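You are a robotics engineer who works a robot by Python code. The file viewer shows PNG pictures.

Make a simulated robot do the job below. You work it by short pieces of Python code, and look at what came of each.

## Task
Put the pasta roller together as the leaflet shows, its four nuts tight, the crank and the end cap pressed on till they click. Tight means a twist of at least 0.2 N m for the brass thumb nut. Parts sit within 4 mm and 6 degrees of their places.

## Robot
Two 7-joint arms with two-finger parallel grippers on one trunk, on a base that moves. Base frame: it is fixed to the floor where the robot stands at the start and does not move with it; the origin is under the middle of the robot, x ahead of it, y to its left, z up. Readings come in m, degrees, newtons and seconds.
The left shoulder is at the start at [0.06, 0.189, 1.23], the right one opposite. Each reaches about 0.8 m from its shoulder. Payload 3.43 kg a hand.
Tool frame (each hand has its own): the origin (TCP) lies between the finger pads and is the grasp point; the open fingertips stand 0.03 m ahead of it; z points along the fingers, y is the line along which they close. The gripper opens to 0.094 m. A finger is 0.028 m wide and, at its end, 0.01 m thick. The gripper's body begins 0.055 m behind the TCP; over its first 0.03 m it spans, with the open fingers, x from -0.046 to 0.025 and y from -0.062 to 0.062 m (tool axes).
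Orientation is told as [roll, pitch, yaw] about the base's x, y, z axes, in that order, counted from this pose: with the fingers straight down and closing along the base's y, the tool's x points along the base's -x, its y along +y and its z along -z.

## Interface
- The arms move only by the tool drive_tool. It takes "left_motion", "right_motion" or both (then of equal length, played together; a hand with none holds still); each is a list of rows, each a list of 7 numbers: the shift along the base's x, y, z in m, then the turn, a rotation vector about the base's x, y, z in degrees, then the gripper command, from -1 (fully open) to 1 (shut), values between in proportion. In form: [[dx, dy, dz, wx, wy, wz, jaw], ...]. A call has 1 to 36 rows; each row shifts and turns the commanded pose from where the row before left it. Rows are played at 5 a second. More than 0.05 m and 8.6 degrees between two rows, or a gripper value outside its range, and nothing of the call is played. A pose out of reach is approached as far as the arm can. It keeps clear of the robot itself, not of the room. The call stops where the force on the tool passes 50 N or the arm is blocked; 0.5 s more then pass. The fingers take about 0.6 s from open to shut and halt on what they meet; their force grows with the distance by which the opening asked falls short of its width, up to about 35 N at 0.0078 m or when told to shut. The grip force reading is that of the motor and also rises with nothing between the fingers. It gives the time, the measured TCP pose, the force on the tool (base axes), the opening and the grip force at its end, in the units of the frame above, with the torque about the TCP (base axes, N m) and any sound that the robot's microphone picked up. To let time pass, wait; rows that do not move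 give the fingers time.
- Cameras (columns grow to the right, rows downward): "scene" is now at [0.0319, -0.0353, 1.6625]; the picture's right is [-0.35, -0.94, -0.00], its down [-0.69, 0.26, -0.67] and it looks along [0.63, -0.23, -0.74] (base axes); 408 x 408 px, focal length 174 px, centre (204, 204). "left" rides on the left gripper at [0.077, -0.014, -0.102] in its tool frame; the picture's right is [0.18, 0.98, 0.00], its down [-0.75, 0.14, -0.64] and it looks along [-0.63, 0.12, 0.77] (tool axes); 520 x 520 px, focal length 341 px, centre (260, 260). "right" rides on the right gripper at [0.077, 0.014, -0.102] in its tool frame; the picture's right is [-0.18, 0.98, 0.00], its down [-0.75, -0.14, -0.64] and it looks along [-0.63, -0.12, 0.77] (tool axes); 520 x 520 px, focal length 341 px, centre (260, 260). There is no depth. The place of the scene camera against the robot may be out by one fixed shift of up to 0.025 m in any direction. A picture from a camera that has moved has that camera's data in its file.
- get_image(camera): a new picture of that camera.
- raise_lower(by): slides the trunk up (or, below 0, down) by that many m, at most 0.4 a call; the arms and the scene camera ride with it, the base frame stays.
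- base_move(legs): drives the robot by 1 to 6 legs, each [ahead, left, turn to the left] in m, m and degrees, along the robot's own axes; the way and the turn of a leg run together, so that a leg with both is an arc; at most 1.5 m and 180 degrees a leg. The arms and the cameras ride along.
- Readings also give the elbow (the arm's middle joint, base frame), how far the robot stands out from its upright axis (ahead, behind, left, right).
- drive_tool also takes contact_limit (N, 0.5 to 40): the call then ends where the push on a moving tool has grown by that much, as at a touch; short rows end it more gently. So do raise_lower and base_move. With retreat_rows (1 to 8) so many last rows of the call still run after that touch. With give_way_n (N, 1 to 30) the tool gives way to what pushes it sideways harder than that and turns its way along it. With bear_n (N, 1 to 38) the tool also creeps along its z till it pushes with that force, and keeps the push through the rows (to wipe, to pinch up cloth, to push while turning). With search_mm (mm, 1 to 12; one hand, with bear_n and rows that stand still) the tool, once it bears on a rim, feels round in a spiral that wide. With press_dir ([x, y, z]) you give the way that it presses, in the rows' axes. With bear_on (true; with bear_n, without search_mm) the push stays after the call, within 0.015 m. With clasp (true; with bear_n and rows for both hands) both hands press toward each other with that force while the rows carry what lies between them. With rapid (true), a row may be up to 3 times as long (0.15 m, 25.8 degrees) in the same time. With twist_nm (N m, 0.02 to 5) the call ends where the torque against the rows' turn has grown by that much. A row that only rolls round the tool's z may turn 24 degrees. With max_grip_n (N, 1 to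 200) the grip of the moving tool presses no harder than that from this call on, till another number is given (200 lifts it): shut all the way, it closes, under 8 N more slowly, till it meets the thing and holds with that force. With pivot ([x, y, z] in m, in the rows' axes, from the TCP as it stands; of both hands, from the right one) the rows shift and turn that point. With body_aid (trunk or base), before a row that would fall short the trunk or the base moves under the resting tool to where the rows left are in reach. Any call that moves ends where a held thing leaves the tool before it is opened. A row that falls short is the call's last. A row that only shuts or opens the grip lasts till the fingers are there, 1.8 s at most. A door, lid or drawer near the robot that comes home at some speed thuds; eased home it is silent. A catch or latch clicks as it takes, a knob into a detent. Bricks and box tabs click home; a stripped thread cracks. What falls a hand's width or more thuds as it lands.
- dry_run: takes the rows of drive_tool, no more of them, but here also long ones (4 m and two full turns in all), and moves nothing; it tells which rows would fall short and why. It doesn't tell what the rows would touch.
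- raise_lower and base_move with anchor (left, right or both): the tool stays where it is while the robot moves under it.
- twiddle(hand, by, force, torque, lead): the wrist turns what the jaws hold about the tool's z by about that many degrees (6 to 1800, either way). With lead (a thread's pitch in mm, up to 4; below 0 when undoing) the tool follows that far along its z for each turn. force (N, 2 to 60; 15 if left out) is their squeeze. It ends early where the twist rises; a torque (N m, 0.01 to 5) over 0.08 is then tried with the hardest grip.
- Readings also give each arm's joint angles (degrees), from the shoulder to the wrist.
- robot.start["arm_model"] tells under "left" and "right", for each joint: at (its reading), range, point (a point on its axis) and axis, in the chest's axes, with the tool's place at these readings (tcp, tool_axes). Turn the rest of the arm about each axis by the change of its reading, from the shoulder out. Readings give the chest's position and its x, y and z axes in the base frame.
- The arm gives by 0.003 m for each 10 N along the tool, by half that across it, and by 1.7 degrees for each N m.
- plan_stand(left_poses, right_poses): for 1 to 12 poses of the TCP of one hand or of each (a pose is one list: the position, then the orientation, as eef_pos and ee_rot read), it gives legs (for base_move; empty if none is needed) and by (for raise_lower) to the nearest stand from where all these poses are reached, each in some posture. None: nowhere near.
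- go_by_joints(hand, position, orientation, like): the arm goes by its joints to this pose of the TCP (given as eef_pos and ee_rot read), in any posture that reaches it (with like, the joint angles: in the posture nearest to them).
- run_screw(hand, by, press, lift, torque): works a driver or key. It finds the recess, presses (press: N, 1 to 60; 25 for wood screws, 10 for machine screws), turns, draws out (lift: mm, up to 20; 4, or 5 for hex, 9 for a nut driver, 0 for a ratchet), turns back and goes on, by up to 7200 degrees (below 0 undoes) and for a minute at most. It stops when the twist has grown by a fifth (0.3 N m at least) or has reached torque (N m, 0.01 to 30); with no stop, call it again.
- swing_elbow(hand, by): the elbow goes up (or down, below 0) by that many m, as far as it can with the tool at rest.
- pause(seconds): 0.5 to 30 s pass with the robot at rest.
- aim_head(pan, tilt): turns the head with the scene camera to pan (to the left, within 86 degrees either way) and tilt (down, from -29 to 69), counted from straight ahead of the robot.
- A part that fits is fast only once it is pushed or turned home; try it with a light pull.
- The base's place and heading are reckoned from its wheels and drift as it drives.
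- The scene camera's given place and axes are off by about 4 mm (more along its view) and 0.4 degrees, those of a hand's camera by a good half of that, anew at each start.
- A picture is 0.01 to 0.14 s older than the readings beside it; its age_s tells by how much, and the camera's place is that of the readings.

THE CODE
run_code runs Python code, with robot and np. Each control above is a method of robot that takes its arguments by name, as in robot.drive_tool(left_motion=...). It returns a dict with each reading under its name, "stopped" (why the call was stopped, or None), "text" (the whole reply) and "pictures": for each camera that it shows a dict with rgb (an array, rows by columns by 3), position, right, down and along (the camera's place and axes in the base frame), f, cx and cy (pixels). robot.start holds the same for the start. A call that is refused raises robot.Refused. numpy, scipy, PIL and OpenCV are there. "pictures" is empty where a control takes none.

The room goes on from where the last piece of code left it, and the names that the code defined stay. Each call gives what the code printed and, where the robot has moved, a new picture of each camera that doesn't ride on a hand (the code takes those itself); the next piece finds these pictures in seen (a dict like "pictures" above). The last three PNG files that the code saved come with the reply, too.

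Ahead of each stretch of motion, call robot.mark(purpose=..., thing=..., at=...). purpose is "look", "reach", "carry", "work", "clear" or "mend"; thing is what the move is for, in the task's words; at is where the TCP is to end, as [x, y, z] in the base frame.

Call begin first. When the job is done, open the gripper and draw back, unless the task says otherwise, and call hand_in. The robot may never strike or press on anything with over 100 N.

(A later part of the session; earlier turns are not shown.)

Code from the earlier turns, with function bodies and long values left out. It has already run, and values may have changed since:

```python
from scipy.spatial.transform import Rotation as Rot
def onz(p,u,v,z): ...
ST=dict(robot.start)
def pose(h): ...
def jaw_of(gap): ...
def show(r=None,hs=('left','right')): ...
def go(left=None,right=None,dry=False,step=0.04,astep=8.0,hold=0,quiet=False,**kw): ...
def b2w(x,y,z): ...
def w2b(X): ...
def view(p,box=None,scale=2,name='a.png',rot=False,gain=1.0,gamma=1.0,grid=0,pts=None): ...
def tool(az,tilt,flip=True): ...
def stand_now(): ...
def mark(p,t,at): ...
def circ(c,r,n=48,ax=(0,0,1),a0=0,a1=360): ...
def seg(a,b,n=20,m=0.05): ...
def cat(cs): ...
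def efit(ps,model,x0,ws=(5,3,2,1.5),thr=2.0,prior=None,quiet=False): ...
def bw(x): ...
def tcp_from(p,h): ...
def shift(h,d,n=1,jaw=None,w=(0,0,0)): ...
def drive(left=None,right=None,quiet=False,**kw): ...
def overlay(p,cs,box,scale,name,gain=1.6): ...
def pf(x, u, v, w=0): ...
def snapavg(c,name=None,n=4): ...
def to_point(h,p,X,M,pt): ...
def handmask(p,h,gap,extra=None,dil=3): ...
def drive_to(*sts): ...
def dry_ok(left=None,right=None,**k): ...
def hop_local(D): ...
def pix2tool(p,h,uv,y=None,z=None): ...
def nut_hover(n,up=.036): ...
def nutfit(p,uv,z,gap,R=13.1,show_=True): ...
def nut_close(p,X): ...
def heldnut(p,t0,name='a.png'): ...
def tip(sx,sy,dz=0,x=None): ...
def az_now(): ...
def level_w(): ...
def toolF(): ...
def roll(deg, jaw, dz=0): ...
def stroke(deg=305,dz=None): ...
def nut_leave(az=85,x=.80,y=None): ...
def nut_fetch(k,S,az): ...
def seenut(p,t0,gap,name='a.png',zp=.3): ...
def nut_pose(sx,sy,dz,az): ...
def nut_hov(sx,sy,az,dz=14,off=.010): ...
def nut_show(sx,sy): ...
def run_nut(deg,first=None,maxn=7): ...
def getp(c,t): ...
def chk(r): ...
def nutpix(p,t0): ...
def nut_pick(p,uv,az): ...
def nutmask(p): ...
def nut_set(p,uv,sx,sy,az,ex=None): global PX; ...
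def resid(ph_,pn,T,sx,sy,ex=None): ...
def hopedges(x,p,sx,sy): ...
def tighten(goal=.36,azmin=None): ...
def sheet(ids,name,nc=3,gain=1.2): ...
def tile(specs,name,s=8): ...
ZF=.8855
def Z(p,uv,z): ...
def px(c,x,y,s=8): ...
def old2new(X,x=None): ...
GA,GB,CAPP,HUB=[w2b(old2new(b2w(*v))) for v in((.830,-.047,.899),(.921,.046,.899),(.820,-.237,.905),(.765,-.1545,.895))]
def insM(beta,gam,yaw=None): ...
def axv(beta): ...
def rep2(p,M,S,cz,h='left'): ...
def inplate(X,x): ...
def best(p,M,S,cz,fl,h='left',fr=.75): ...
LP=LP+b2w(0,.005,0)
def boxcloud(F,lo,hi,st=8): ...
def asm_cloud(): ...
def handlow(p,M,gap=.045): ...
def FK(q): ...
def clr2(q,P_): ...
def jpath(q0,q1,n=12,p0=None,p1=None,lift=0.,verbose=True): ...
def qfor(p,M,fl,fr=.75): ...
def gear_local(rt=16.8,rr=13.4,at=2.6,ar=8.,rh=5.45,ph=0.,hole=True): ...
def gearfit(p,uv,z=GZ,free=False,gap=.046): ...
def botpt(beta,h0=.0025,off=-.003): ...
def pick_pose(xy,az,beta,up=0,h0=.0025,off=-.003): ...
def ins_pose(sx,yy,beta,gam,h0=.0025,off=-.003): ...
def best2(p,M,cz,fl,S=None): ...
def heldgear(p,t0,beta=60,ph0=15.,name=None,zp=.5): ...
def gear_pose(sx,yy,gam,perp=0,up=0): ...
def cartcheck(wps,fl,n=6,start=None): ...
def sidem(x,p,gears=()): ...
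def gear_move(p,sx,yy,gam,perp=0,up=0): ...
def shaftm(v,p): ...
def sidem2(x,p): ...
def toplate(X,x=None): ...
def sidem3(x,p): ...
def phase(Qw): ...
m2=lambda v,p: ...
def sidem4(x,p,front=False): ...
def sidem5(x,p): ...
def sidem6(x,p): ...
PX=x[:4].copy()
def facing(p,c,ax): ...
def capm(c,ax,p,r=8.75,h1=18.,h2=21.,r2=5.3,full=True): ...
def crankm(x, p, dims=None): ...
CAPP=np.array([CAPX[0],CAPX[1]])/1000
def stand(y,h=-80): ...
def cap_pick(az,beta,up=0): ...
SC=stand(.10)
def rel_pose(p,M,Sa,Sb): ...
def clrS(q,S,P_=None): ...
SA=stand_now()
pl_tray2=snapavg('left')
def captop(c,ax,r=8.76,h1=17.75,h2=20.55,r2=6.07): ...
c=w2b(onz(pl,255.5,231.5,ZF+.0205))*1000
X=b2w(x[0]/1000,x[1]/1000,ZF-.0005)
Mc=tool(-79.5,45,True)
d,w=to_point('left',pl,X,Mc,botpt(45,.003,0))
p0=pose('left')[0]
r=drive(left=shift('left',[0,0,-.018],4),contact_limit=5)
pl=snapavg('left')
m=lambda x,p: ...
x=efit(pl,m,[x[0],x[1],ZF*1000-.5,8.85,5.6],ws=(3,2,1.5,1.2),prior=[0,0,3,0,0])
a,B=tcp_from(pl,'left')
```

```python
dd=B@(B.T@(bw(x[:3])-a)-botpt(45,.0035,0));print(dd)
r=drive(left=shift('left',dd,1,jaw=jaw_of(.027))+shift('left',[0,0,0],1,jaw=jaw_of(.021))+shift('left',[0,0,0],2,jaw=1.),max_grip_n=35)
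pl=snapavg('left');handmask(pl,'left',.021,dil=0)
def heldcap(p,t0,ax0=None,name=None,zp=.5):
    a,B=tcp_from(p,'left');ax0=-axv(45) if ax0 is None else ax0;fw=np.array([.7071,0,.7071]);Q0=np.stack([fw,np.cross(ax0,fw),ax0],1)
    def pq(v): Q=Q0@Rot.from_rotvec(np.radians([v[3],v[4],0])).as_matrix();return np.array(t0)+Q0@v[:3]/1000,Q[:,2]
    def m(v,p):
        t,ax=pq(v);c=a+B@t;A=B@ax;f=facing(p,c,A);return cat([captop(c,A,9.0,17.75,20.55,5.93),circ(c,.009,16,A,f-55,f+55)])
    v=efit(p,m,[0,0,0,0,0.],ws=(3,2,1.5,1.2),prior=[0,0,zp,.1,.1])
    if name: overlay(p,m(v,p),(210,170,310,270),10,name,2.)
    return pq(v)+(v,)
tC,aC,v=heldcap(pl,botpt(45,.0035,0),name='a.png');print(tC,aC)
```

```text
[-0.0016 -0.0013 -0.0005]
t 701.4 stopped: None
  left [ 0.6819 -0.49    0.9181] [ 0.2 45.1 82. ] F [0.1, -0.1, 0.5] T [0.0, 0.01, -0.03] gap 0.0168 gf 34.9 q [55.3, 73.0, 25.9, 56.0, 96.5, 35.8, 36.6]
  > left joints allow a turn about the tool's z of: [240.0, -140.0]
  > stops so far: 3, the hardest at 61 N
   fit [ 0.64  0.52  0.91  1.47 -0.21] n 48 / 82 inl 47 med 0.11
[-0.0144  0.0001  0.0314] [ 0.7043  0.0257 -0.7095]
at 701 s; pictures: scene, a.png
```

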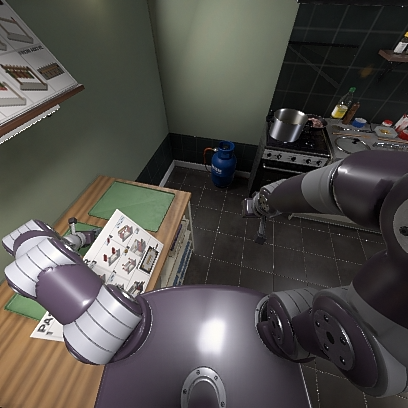

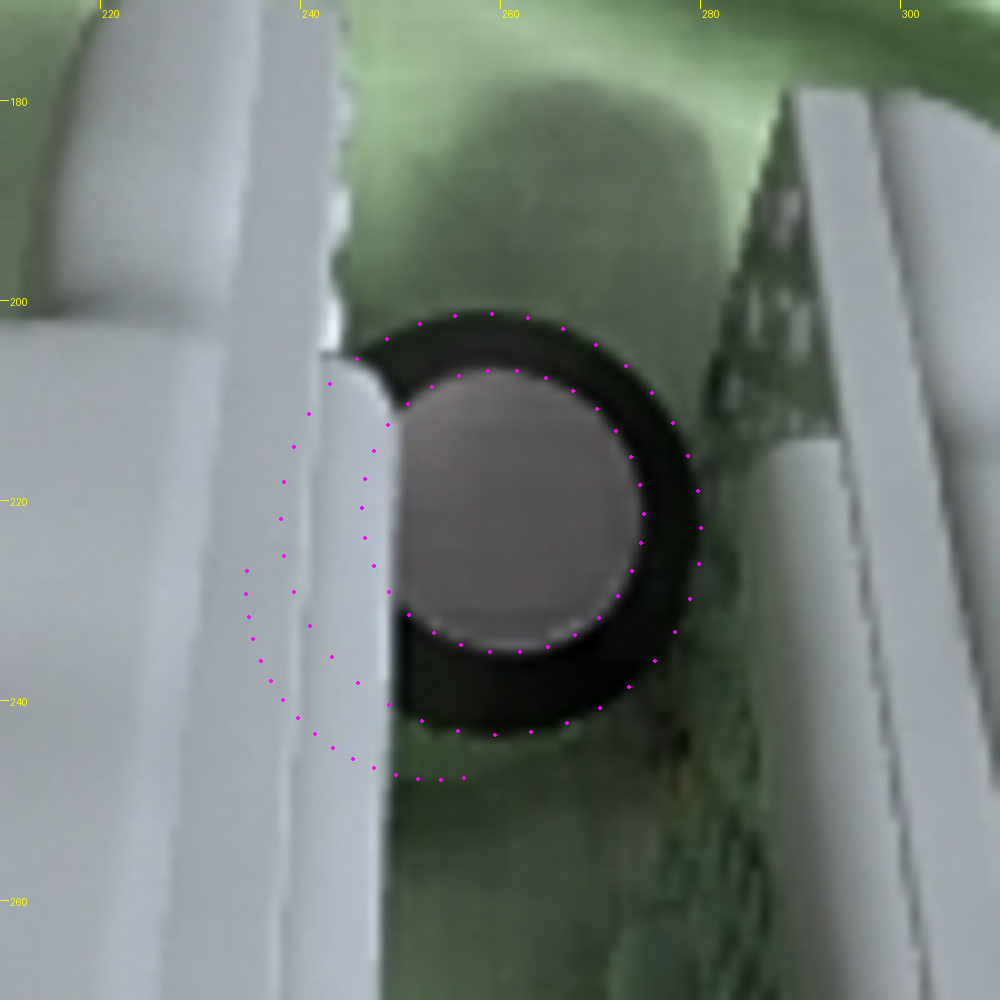

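```python
tC=np.array([tC[0],.0004,tC[2]])
def cap_pose(yy,up=0,gam=90,dx=0): M=insM(45,gam);return pf(PX,15+dx,-yy,74+up)-M@tC,M
pe,Me=cap_pose(140,20)
mark('carry','end cap to the rear stub',pe)
r=chk(drive(left=shift('left',[0,0,.015],1)+shift('left',[0,0,.06],2)))
pl=snapavg('left');t_,a_,v=heldcap(pl,tC,name='a.png')
assert ST['left_finger_gap']>.015 and abs(v[:2]).max()<1.5
r=drive_to(SA);show(r,['left'])
p0,M0=pose('left');q0=np.array(ST['left_joint angles']);qe=qfor(pe,Me,True,.75);print(qe.round())
o=jpath(q0,qe,12,p0=p0,p1=pe,lift=.03)
```

```text
t 702.5 stopped: None
  left [ 0.6846 -0.4875  0.9936] [ 0.2 45.1 82.1] F [-0.2, -0.5, 0.4] T [0.01, 0.0, -0.01] gap 0.0168 gf 35.2 q [55.7, 59.0, 27.3, 66.7, 93.5, 35.8, 39.9]
  > left joints allow a turn about the tool's z of: [240.0, -140.0]
  > stops so far: 3, the hardest at 61 N
   fit [-0.06  0.62  0.08  2.34 -0.1 ] n 55 / 82 inl 54 med 0.12
base None [  0.1817   0.3303 -80.    ]
t 704.3 stopped: None
  left [ 0.7617 -0.2881  0.9917] [ 0.1 44.8 81.5] F [-0.7, -0.5, 0.3] T [0.01, -0.02, -0.01] gap 0.0168 gf 35.3 q [55.6, 58.9, 27.5, 66.7, 93.7, 35.8, 39.7]
  > stops so far: 3, the hardest at 61 N
[ 60.  53.  35.  64. 127. -58. -31.]
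  0.08 [ 0.834 -0.01   0.989] arm-leaf 0.110 hand-leaf 0.129 hand-asm 0.252 arm-asm 0.243 low 0.953
  0.17 [0.85  0.016 0.987] arm-leaf 0.110 hand-leaf 0.136 hand-asm 0.245 arm-asm 0.240 low 0.948
  0.25 [0.864 0.044 0.986] arm-leaf 0.111 hand-leaf 0.143 hand-asm 0.237 arm-asm 0.233 low 0.945
  0.33 [0.873 0.074 0.986] arm-leaf 0.112 hand-leaf 0.148 hand-asm 0.222 arm-asm 0.222 low 0.943
  0.42 [0.877 0.105 0.986] arm-leaf 0.112 hand-leaf 0.149 hand-asm 0.200 arm-asm 0.210 low 0.944
  0.50 [0.878 0.137 0.986] arm-leaf 0.112 hand-leaf 0.147 hand-asm 0.175 arm-asm 0.199 low 0.945
  0.58 [0.874 0.169 0.987] arm-leaf 0.113 hand-leaf 0.144 hand-asm 0.151 arm-asm 0.188 low 0.945
  0.67 [0.865 0.2   0.988] arm-leaf 0.113 hand-leaf 0.141 hand-asm 0.131 arm-asm 0.178 low 0.946
  0.75 [0.853 0.229 0.99 ] arm-leaf 0.114 hand-leaf 0.138 hand-asm 0.095 arm-asm 0.169 low 0.948
  0.83 [0.837 0.256 0.993] arm-leaf 0.114 hand-leaf 0.134 hand-asm 0.063 arm-asm 0.161 low 0.953
  0.92 [0.818 0.279 0.997] arm-leaf 0.114 hand-leaf 0.129 hand-asm 0.038 arm-asm 0.156 low 0.961
  1.00 [0.797 0.3   1.003] arm-leaf 0.115 hand-leaf 0.124 hand-asm 0.024 arm-asm 0.152 low 0.972
at 704 s; pictures: scene, a.png
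```

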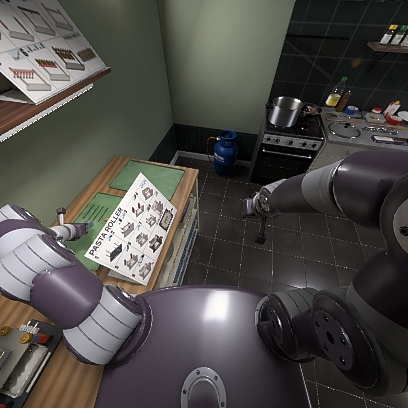

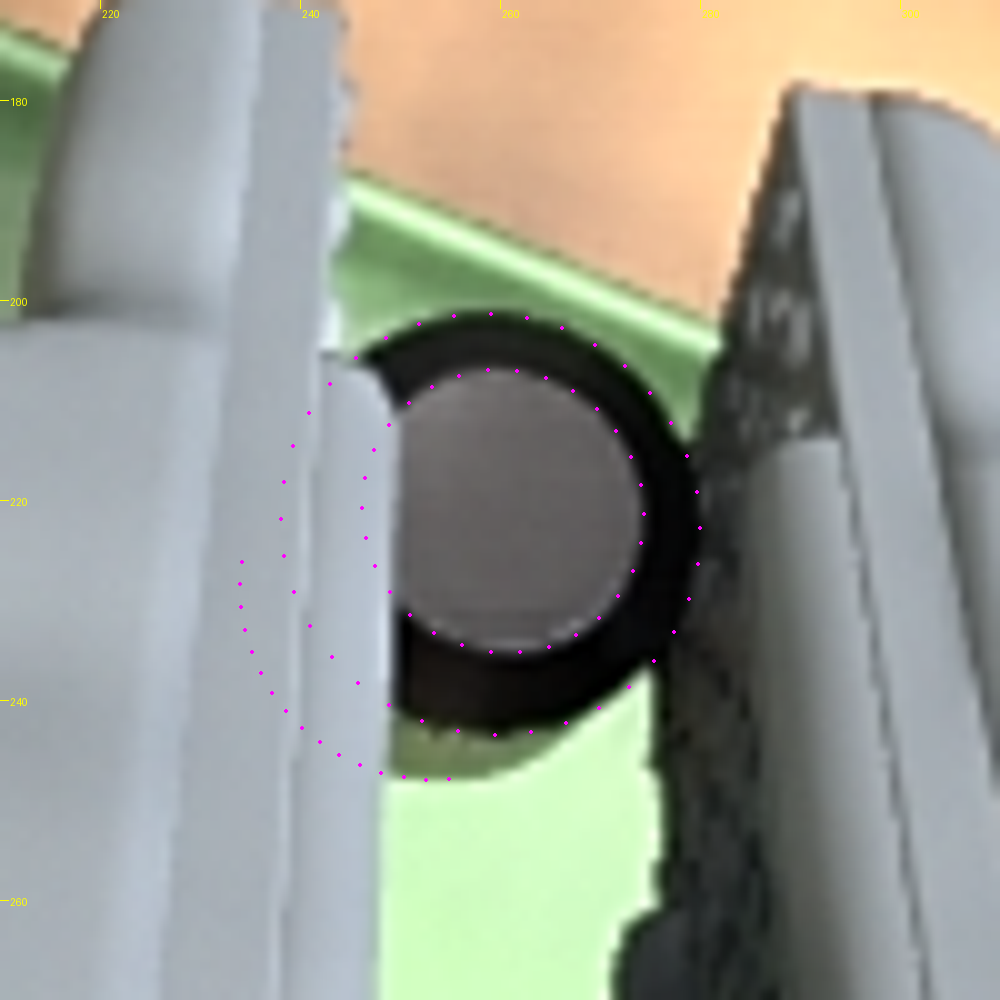

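```python
wps=[(p,M,1.) for p,M in o[:-1]]+[(pe,Me,1.)]
assert dry_ok(left=wps,step=.045,astep=8.4)
r=chk(go(left=wps,step=.045,astep=8.4))
pl=snapavg('left');overlay(pl,sidem4(np.r_[PX,125,125],pl,True),(0,0,520,400),2.2,'a.png',1.5)
```

```text
24 rows; every row is in reach
t 709.5 stopped: None
  left [0.8517 0.036  1.0058] [ -0.1 -44.7  69.6] F [0.1, 0.1, -0.1] T [0.01, -0.03, 0.0] gap 0.0168 gf 35.4 q [61.1, 69.4, -2.4, 92.4, 123.3, -53.6, -24.5]
  > left joints allow a turn about the tool's z of: [140.0, -200.0]
  > stops so far: 3, the hardest at 61 N
at 710 s; pictures: scene, a.png
```

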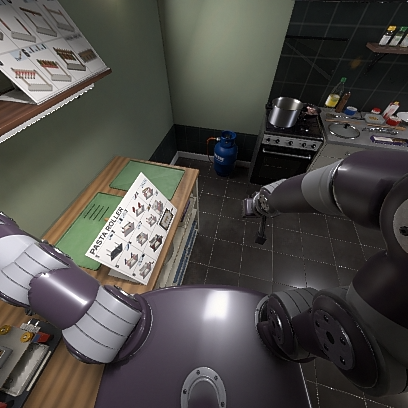

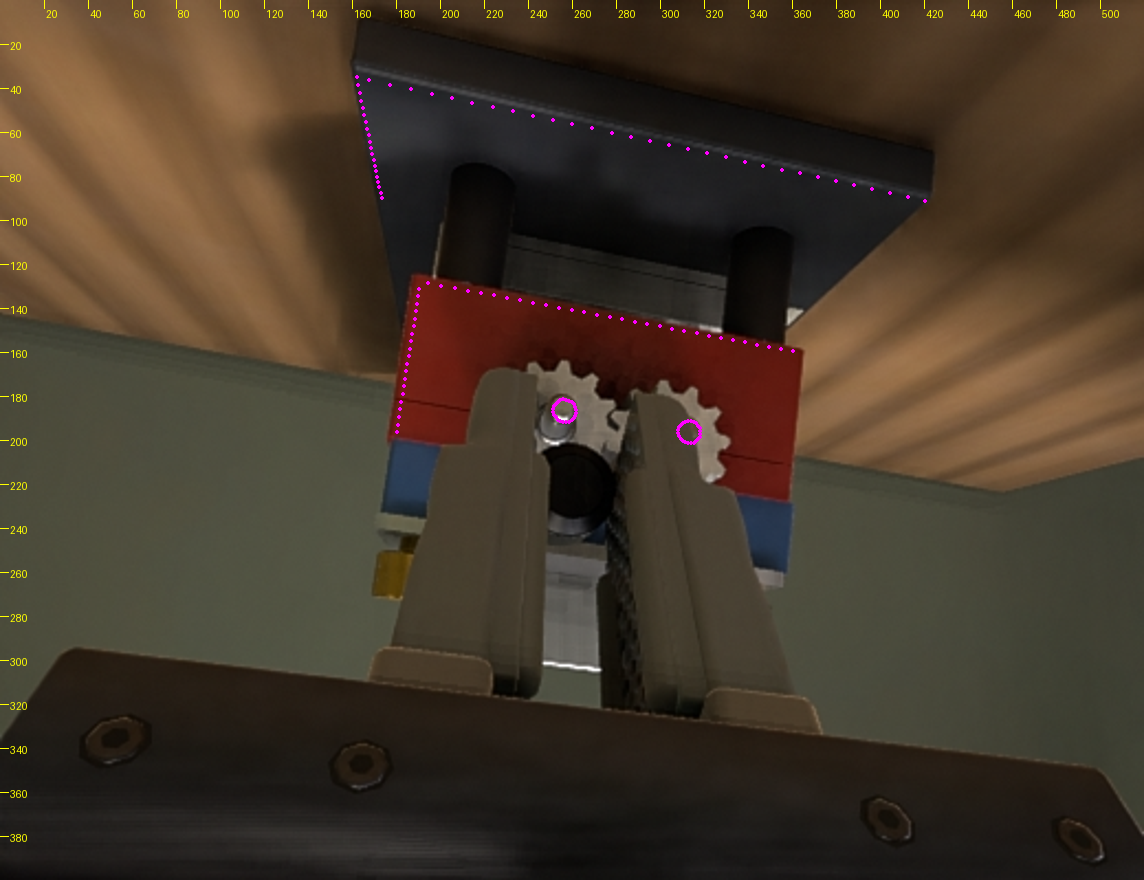

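```python
pl_c0=pl;handmask(pl,'left',.02,dil=1)
def blockm(x,p,G=None):
    G=GB if G is None else G;F=lambda u,v,w:pf(x,u,v,w)
    return cat([seg(F(-54,-95.6,G[0]),F(54,-95.6,G[0]),40,0),seg(F(G[1],-95.6,38),F(G[1],-95.6,78),24,0),seg(F(G[2],-95.6,38),F(G[2],-95.6,78),24,0),
      seg(F(-54,-95.6,G[3]),F(-40,-95.6,G[3]),12,0),seg(F(40,-95.6,G[3]),F(54,-95.6,G[3]),12,0),
      seg(F(-72,-G[4],0),F(72,-G[4],0),30,0),seg(F(75,-116,0),F(75,-50,0),20,0),seg(F(-75,-116,0),F(-75,-50,0),20,0)])
GB=np.array([36,56,-56,80.5,119.8])
x=efit(pl,blockm,PX,ws=(5,3,2,1.5))
v=efit(pl,lambda v,p:blockm(v[:4],p,v[4:]),np.r_[x,GB],ws=(2,1.5),prior=[0,0,0,0,1,.5,.5,.3,.5]);PX=v[:4].copy();GB=v[4:].copy()
YP=pf(PX,0,1,0)-pf(PX,0,0,0);YP/=np.linalg.norm(YP);XP=np.cross(YP,[0,0,1.])
overlay(pl,blockm(PX,pl),(140,10,440,290),3.8,'a.png',1.8)
overlay(pl,cat([circ(pf(PX,15,-125,74),.0027,20,ax=YP),circ(pf(PX,15,-109,74),.0054,30,ax=YP)]),(230,160,290,220),16,'b.png',2)
```

```text
fit [790.98 473.21  -2.64 894.84] n 163 / 182 inl 131 med 0.21
   fit [790.87 472.64  -2.69 895.15  35.68  56.47 -55.56  80.66 119.54] n 164 / 182 inl 148 med 0.19
at 710 s; pictures: a.png, b.png
```

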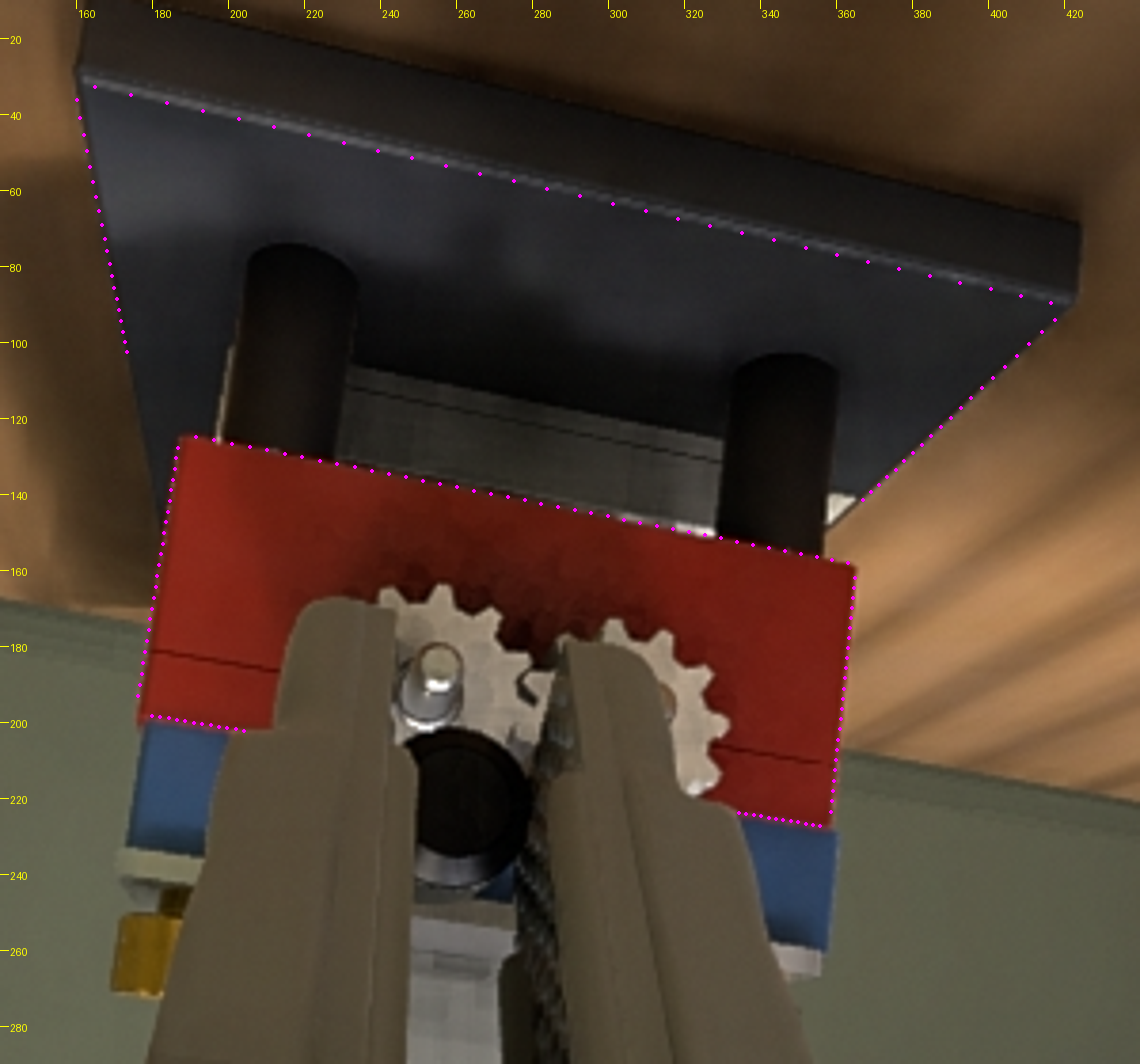

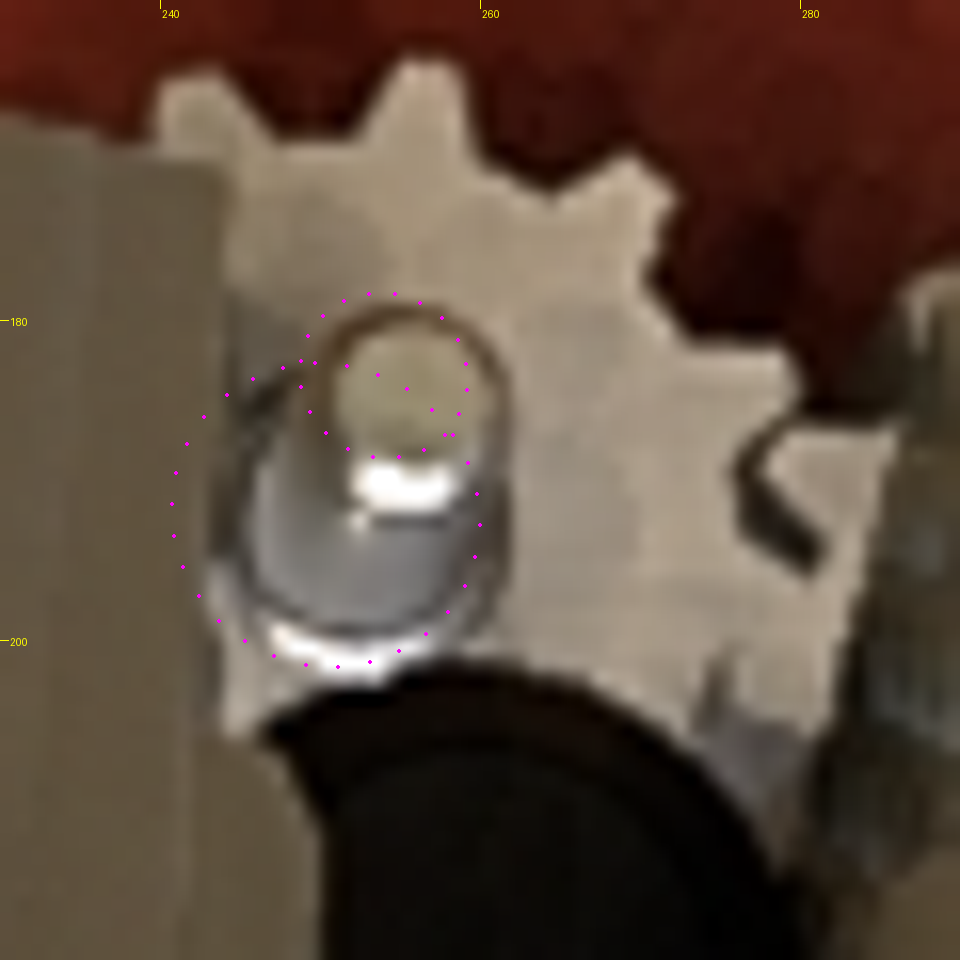

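```python
def stubm(s,p,x=None,yy=125):
    x=PX if x is None else x;c=pf(x,s[0],-yy,s[1]);f=facing(p,c,-YP)
    return cat([circ(c,s[2]/1000,20,ax=-YP),circ(c+YP*.0012,s[3]/1000,16,-YP,f+90,f+270),circ(c+YP*.016,s[3]/1000,14,-YP,f-80,f+80)])
s=efit(pl,stubm,[14.2,74.5,2.5,3.7],ws=(1.3,1.1));overlay(pl,stubm(s,pl),(230,160,290,220),16,'b.png',2);SR=s[:2].copy()
t_,a_,v=heldcap(pl,tC,name='c.png')
Mi=insM(45,90)
d,w=to_point('left',pl,pf(PX,SR[0],-130,SR[1]),Mi,tC);print(d@XP,d@YP,d[2],w)
r=chk(drive(left=shift('left',d*[1,1,.6],2,w=w)+shift('left',d*[0,0,.4],2)))
pl=snapavg('left');handmask(pl,'left',.02,dil=1);x=efit(pl,blockm,PX,ws=(5,3,2,1.5));a,B=tcp_from(pl,'left');print(toplate(a+B@tC,x),SR,toplate(a+B@(tC-axv(45)*.02),x))
overlay(pl,cat([blockm(x,pl),stubm(s,pl,x)]),(140,30,440,310),3.8,'a.png',1.8)
```

```text
fit [14.03 74.74  2.32  3.71] n 43 / 50 inl 43 med 0.09
   fit [-0.05  0.12 -0.02  0.63 -0.43] n 40 / 82 inl 33 med 0.13
0.0008588387881687472 0.005368711782445231 -0.02482764028274942 [ 0.2569 -0.0575 -0.6911]
t 710.7 stopped: None
  left [0.8542 0.0398 0.9794] [  0.1 -44.8  68.6] F [0.0, -0.1, 0.5] T [-0.01, -0.04, 0.01] gap 0.0168 gf 35.0 q [61.7, 73.2, -1.6, 89.4, 121.2, -52.5, -23.2]
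  > left joints allow a turn about the tool's z of: [140.0, -190.0]
  > stops so far: 3, the hardest at 61 N
   fit [790.94 472.84  -2.85 893.86] n 137 / 182 inl 130 med 0.18
[  15.1359 -131.021    73.5839] [14.0272 74.7361] [  15.1349 -151.0209   73.6431]
at 711 s; pictures: scene, b.png, c.png, a.png
```

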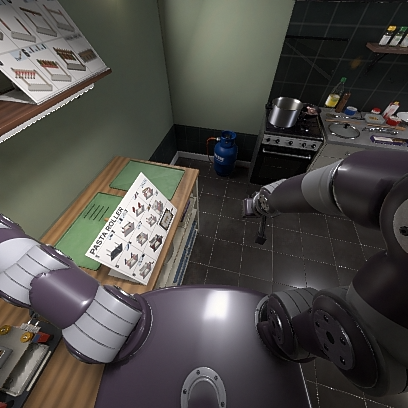

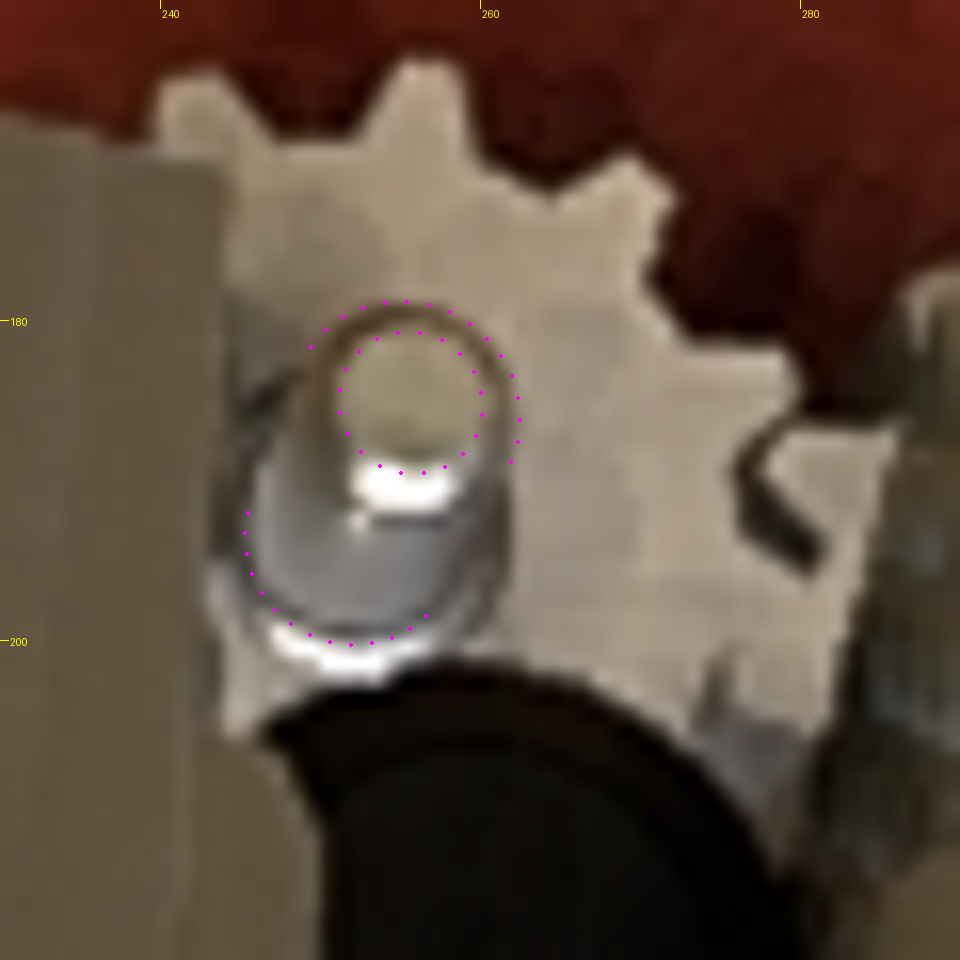

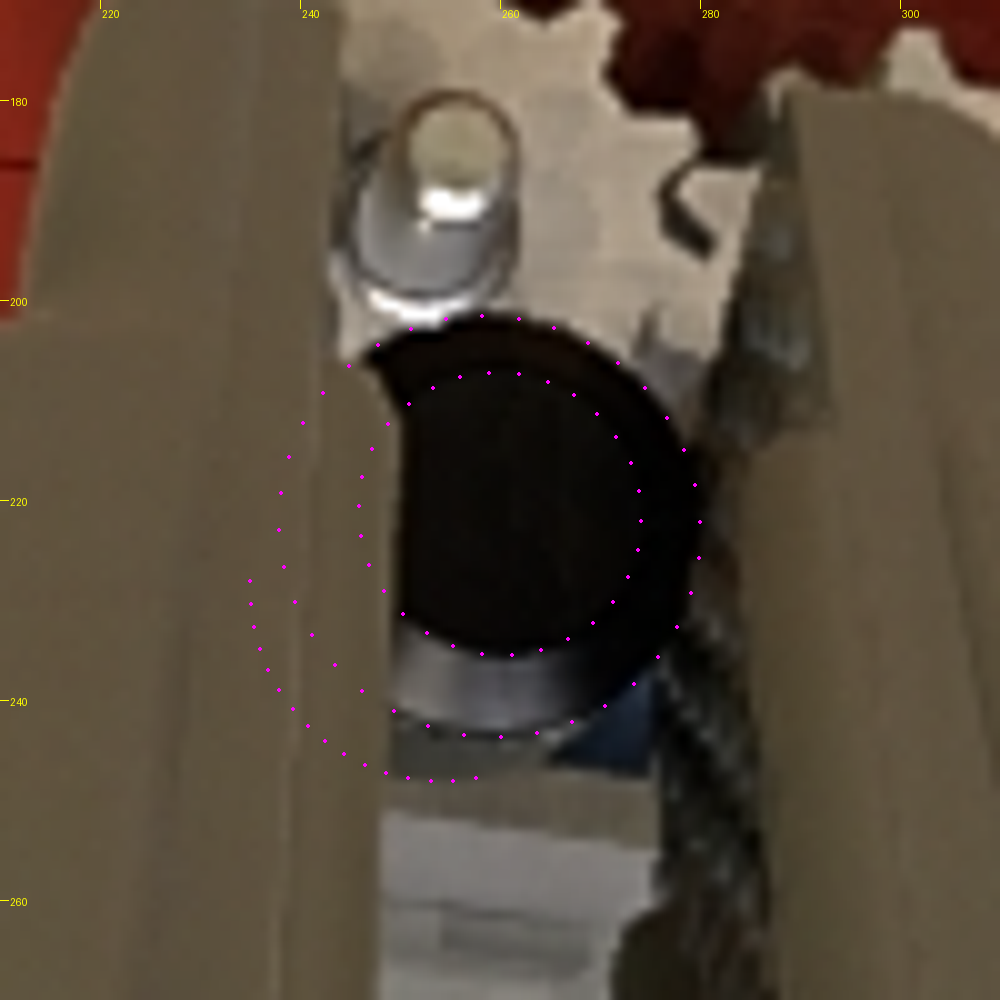

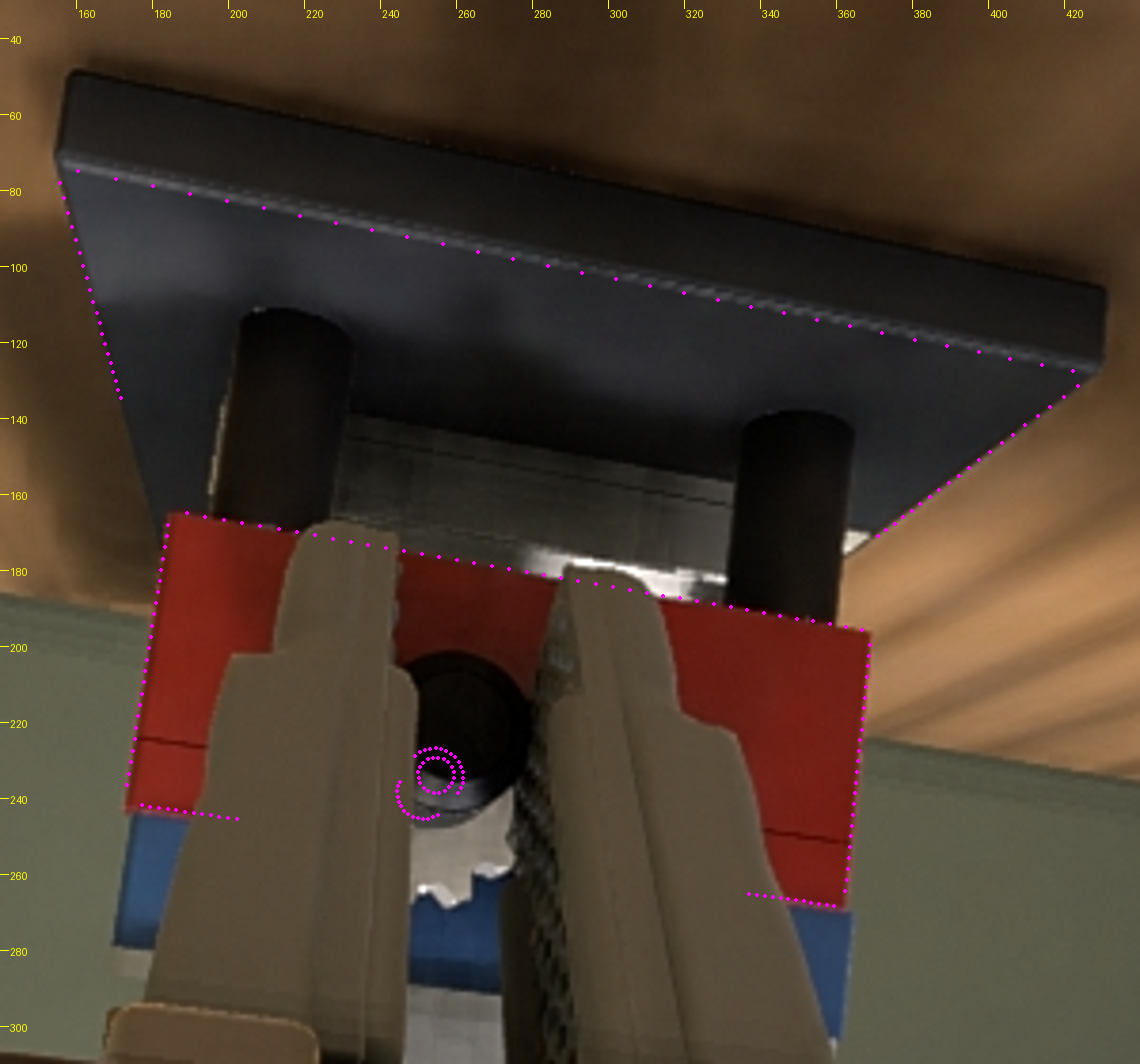

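```python
PX=x.copy();YP=pf(PX,0,1,0)-pf(PX,0,0,0);YP/=np.linalg.norm(YP);XP=np.cross(YP,[0,0,1.])
P1g=pose('left')[0];mark('work','end cap',P1g+YP*.022)
rows=shift('left',-XP*.0011+np.array([0,0,.0012])+YP*.002,1)+shift('left',YP*.023,8)
r=drive(left=rows,contact_limit=6)
def capstate(name='a.png'):
    global pl
    F=np.array(ST['left_contact_force']);print('F',np.round([F@XP,F@YP,F[2]],1))
    pl=snapavg('left');handmask(pl,'left',.02,dil=1);x=efit(pl,blockm,PX,ws=(5,3,2,1.5));t_,a_,v=heldcap(pl,tC);a,B=tcp_from(pl,'left');print(toplate(a+B@tC,x),toplate(a+B@t_,x),SR)
    overlay(pl,blockm(x,pl),(140,30,440,310),3.8,name,1.8);return x
x=capstate()
```

```text
t 713.0 stopped: stopped in row 9 (left hand): the force on the tool changed by as much as was asked; the commanded pose now lies on the row's line, as far along as the tool got
  left [0.8601 0.0568 0.9805] [  0.2 -44.6  68.4] F [0.5, -1.1, -0.1] T [-0.04, -0.01, -0.01] gap 0.0168 gf 34.8 q [64.0, 71.9, -0.7, 91.1, 118.5, -51.0, -22.5]
  > left joints allow a turn about the tool's z of: [150.0, -200.0]
  > stops so far: 3, the hardest at 61 N
  > stopped in row 9 (left hand): the force on the tool changed by as much as was asked; the commanded pose now lies on the row's line, as far along as the tool got
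F [ 0.9 -0.8 -0.1]
   fit [790.4  472.82  -2.61 894.49] n 165 / 182 inl 148 med 0.19
   fit [-0.05  0.03  0.09  0.13 -0.41] n 40 / 82 inl 32 med 0.15
[  13.8592 -113.0968   75.1512] [  13.886  -113.1864   75.202 ] [14.0272 74.7361]
at 713 s; pictures: scene, a.png
```

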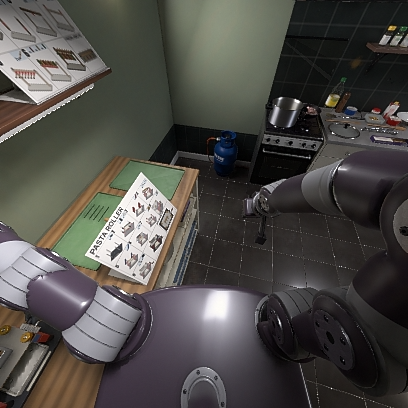

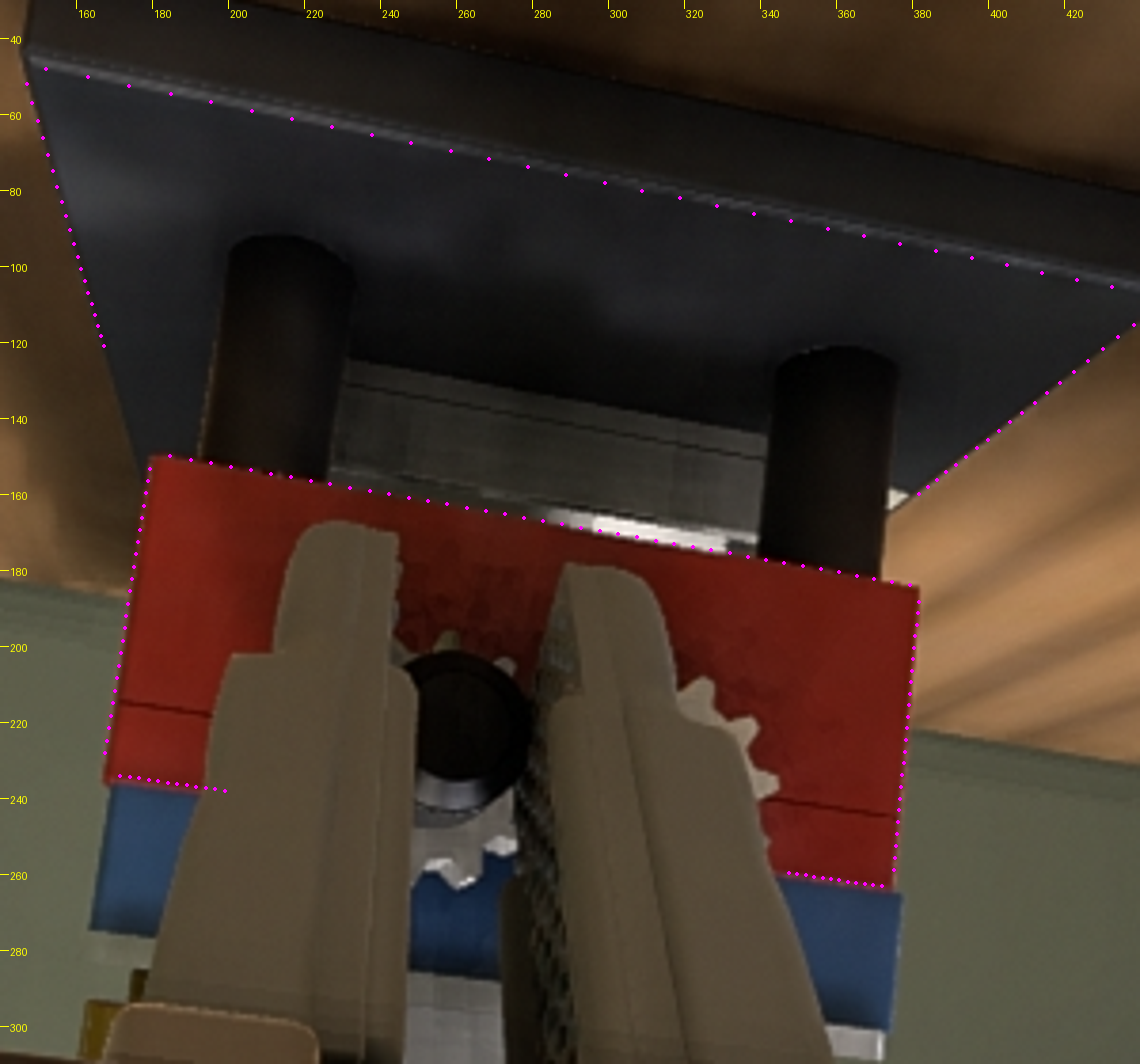

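```python
r=drive(left=shift('left',YP*.010,6),contact_limit=22)
print('heard',r.get('heard'))
x=capstate()
```

```text
t 714.5 stopped: None
  left [0.8618 0.0572 0.9811] [  0.2 -44.5  68.6] F [-6.5, -20.7, -1.6] T [-0.24, 0.12, 0.02] gap 0.0168 gf 34.9 q [64.8, 71.7, -0.7, 91.1, 118.3, -50.7, -22.8]
  > left joints allow a turn about the tool's z of: [150.0, -200.0]
  > heard: snap
  > stops so far: 3, the hardest at 61 N
heard snap
F [  1.5 -21.6  -1.6]
   fit [790.   473.24  -2.52 894.17] n 166 / 182 inl 143 med 0.2
   fit [-0.08 -0.06 -0.01 -0.15 -0.29] n 40 / 82 inl 33 med 0.15
[  14.7164 -111.8343   75.4271] [  14.6582 -111.8268   75.5076] [14.0272 74.7361]
at 714 s; pictures: scene, a.png
```

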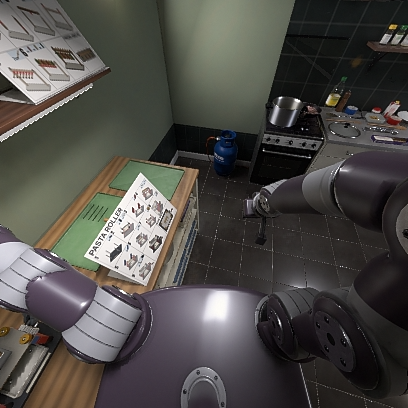

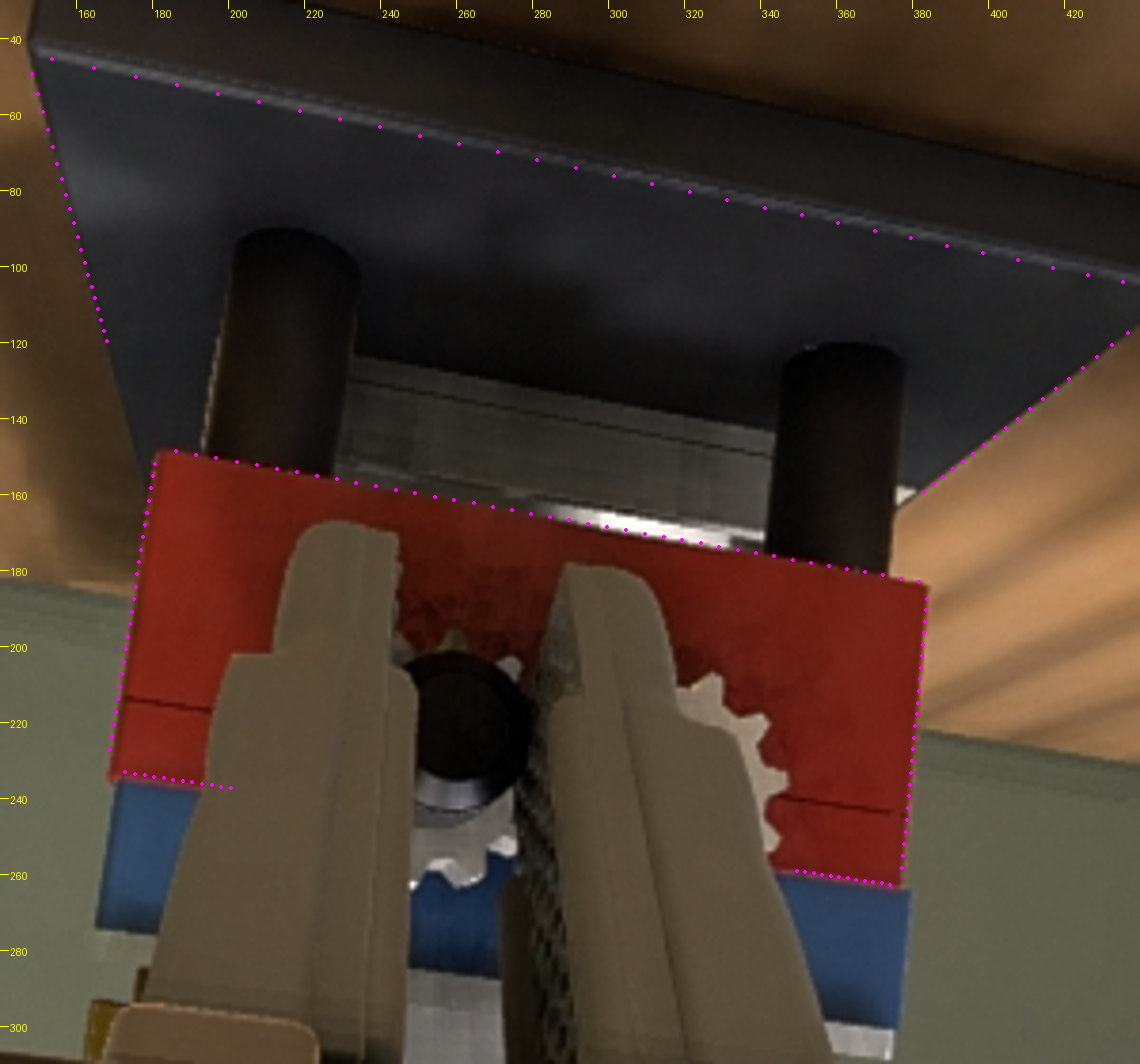

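```python
Pc=pose('left')[0]
r=drive(left=shift('left',-YP*.008,2),quiet=True);F=np.array(ST['left_contact_force']);print(F@YP,(pose('left')[0]-Pc)@YP)
r=drive(left=shift('left',-YP*.008,5),contact_limit=6)
print('heard',r.get('heard'),(pose('left')[0]-Pc)@YP)
x=capstate()
```

```text
-10.968929073102107 -0.0003598848293434043
t 716.4 stopped: None
  left [0.8588 0.0534 0.9818] [  0.2 -45.2  68.5] F [5.4, 2.9, 1.8] T [-0.01, -0.04, -0.16] gap 0.0168 gf 34.6 q [63.4, 72.2, -0.7, 90.4, 119.1, -52.0, -22.6]
  > left joints allow a turn about the tool's z of: [150.0, -200.0]
  > stops so far: 3, the hardest at 61 N
heard None -0.00463147399715609
F [4.  4.7 1.8]
   fit [790.57 473.79  -2.94 894.42] n 164 / 182 inl 153 med 0.16
   fit [-0.04  0.    0.16  0.05 -0.29] n 41 / 82 inl 34 med 0.16
[  14.4871 -115.6577   75.1324] [  14.4899 -115.813    75.1737] [14.0272 74.7361]
at 716 s; pictures: scene, a.png
```

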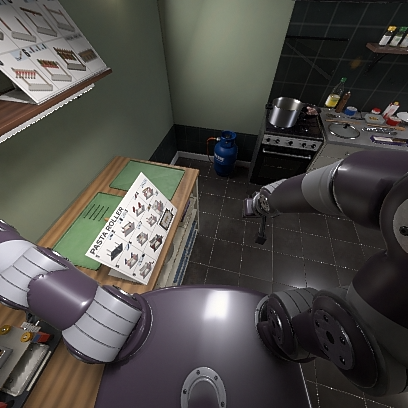

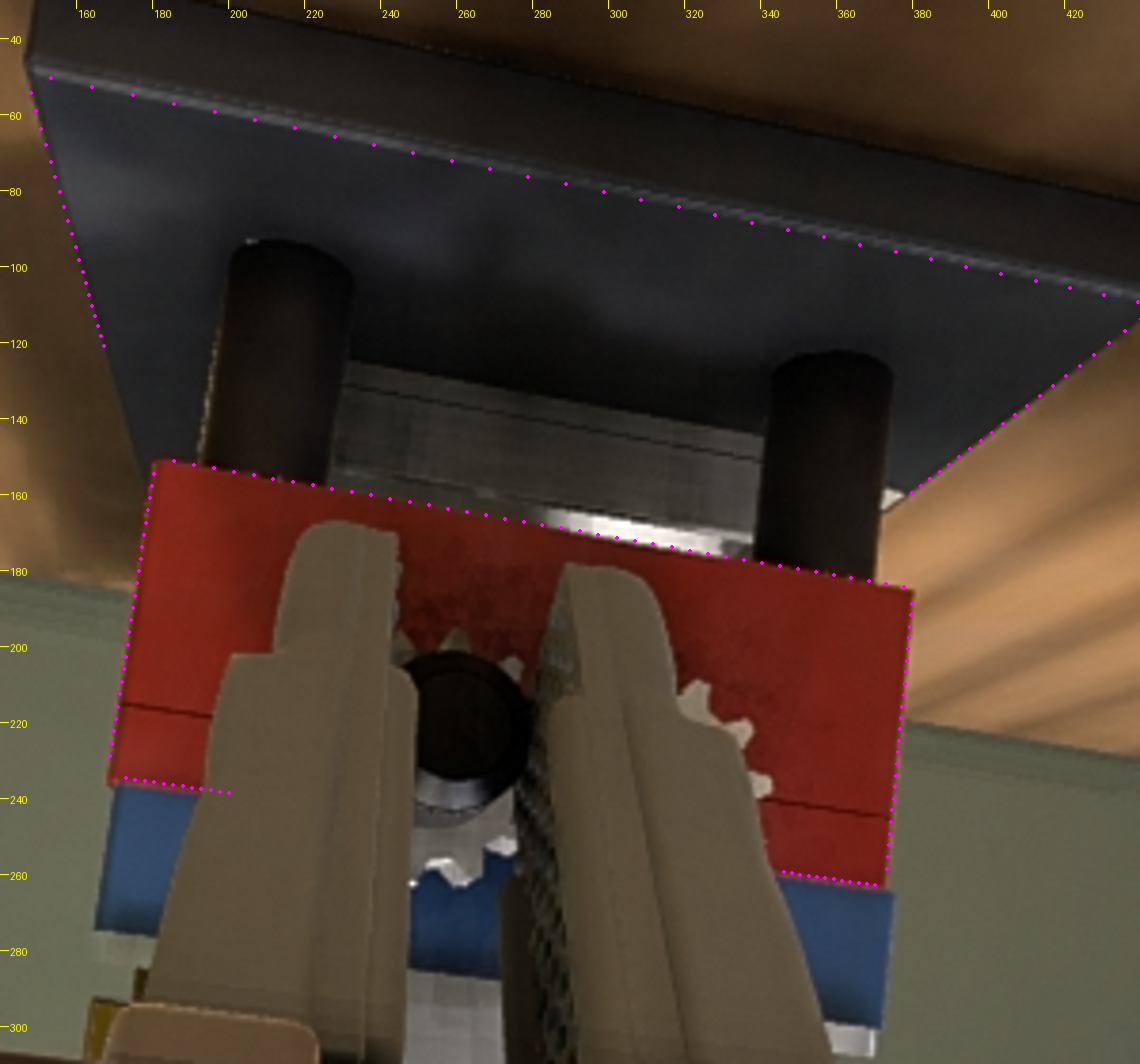

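```python
P2=pose('left')[0]
r=drive(left=shift('left',-YP*.004,3),contact_limit=6)
print('heard',r.get('heard'),(pose('left')[0]-P2)@YP)
x=capstate()
```

```text
t 717.3 stopped: None
  left [0.8544 0.048  0.9828] [  0.3 -45.2  68.7] F [2.6, -0.7, -0.8] T [-0.03, -0.01, -0.06] gap 0.0168 gf 34.4 q [62.6, 72.4, -0.8, 90.0, 120.2, -52.4, -22.9]
  > left joints allow a turn about the tool's z of: [150.0, -200.0]
  > heard: pop
  > stops so far: 3, the hardest at 61 N
heard pop -0.006631393112019076
F [ 2.7  0.3 -0.8]
   fit [791.74 472.96  -2.74 894.32] n 161 / 182 inl 150 med 0.22
   fit [ 0.04 -0.11 -0.   -0.16 -0.47] n 44 / 82 inl 36 med 0.14
[  13.3472 -122.2403   75.3507] [  13.2381 -122.2364   75.3127] [14.0272 74.7361]
at 717 s; pictures: scene, a.png
```

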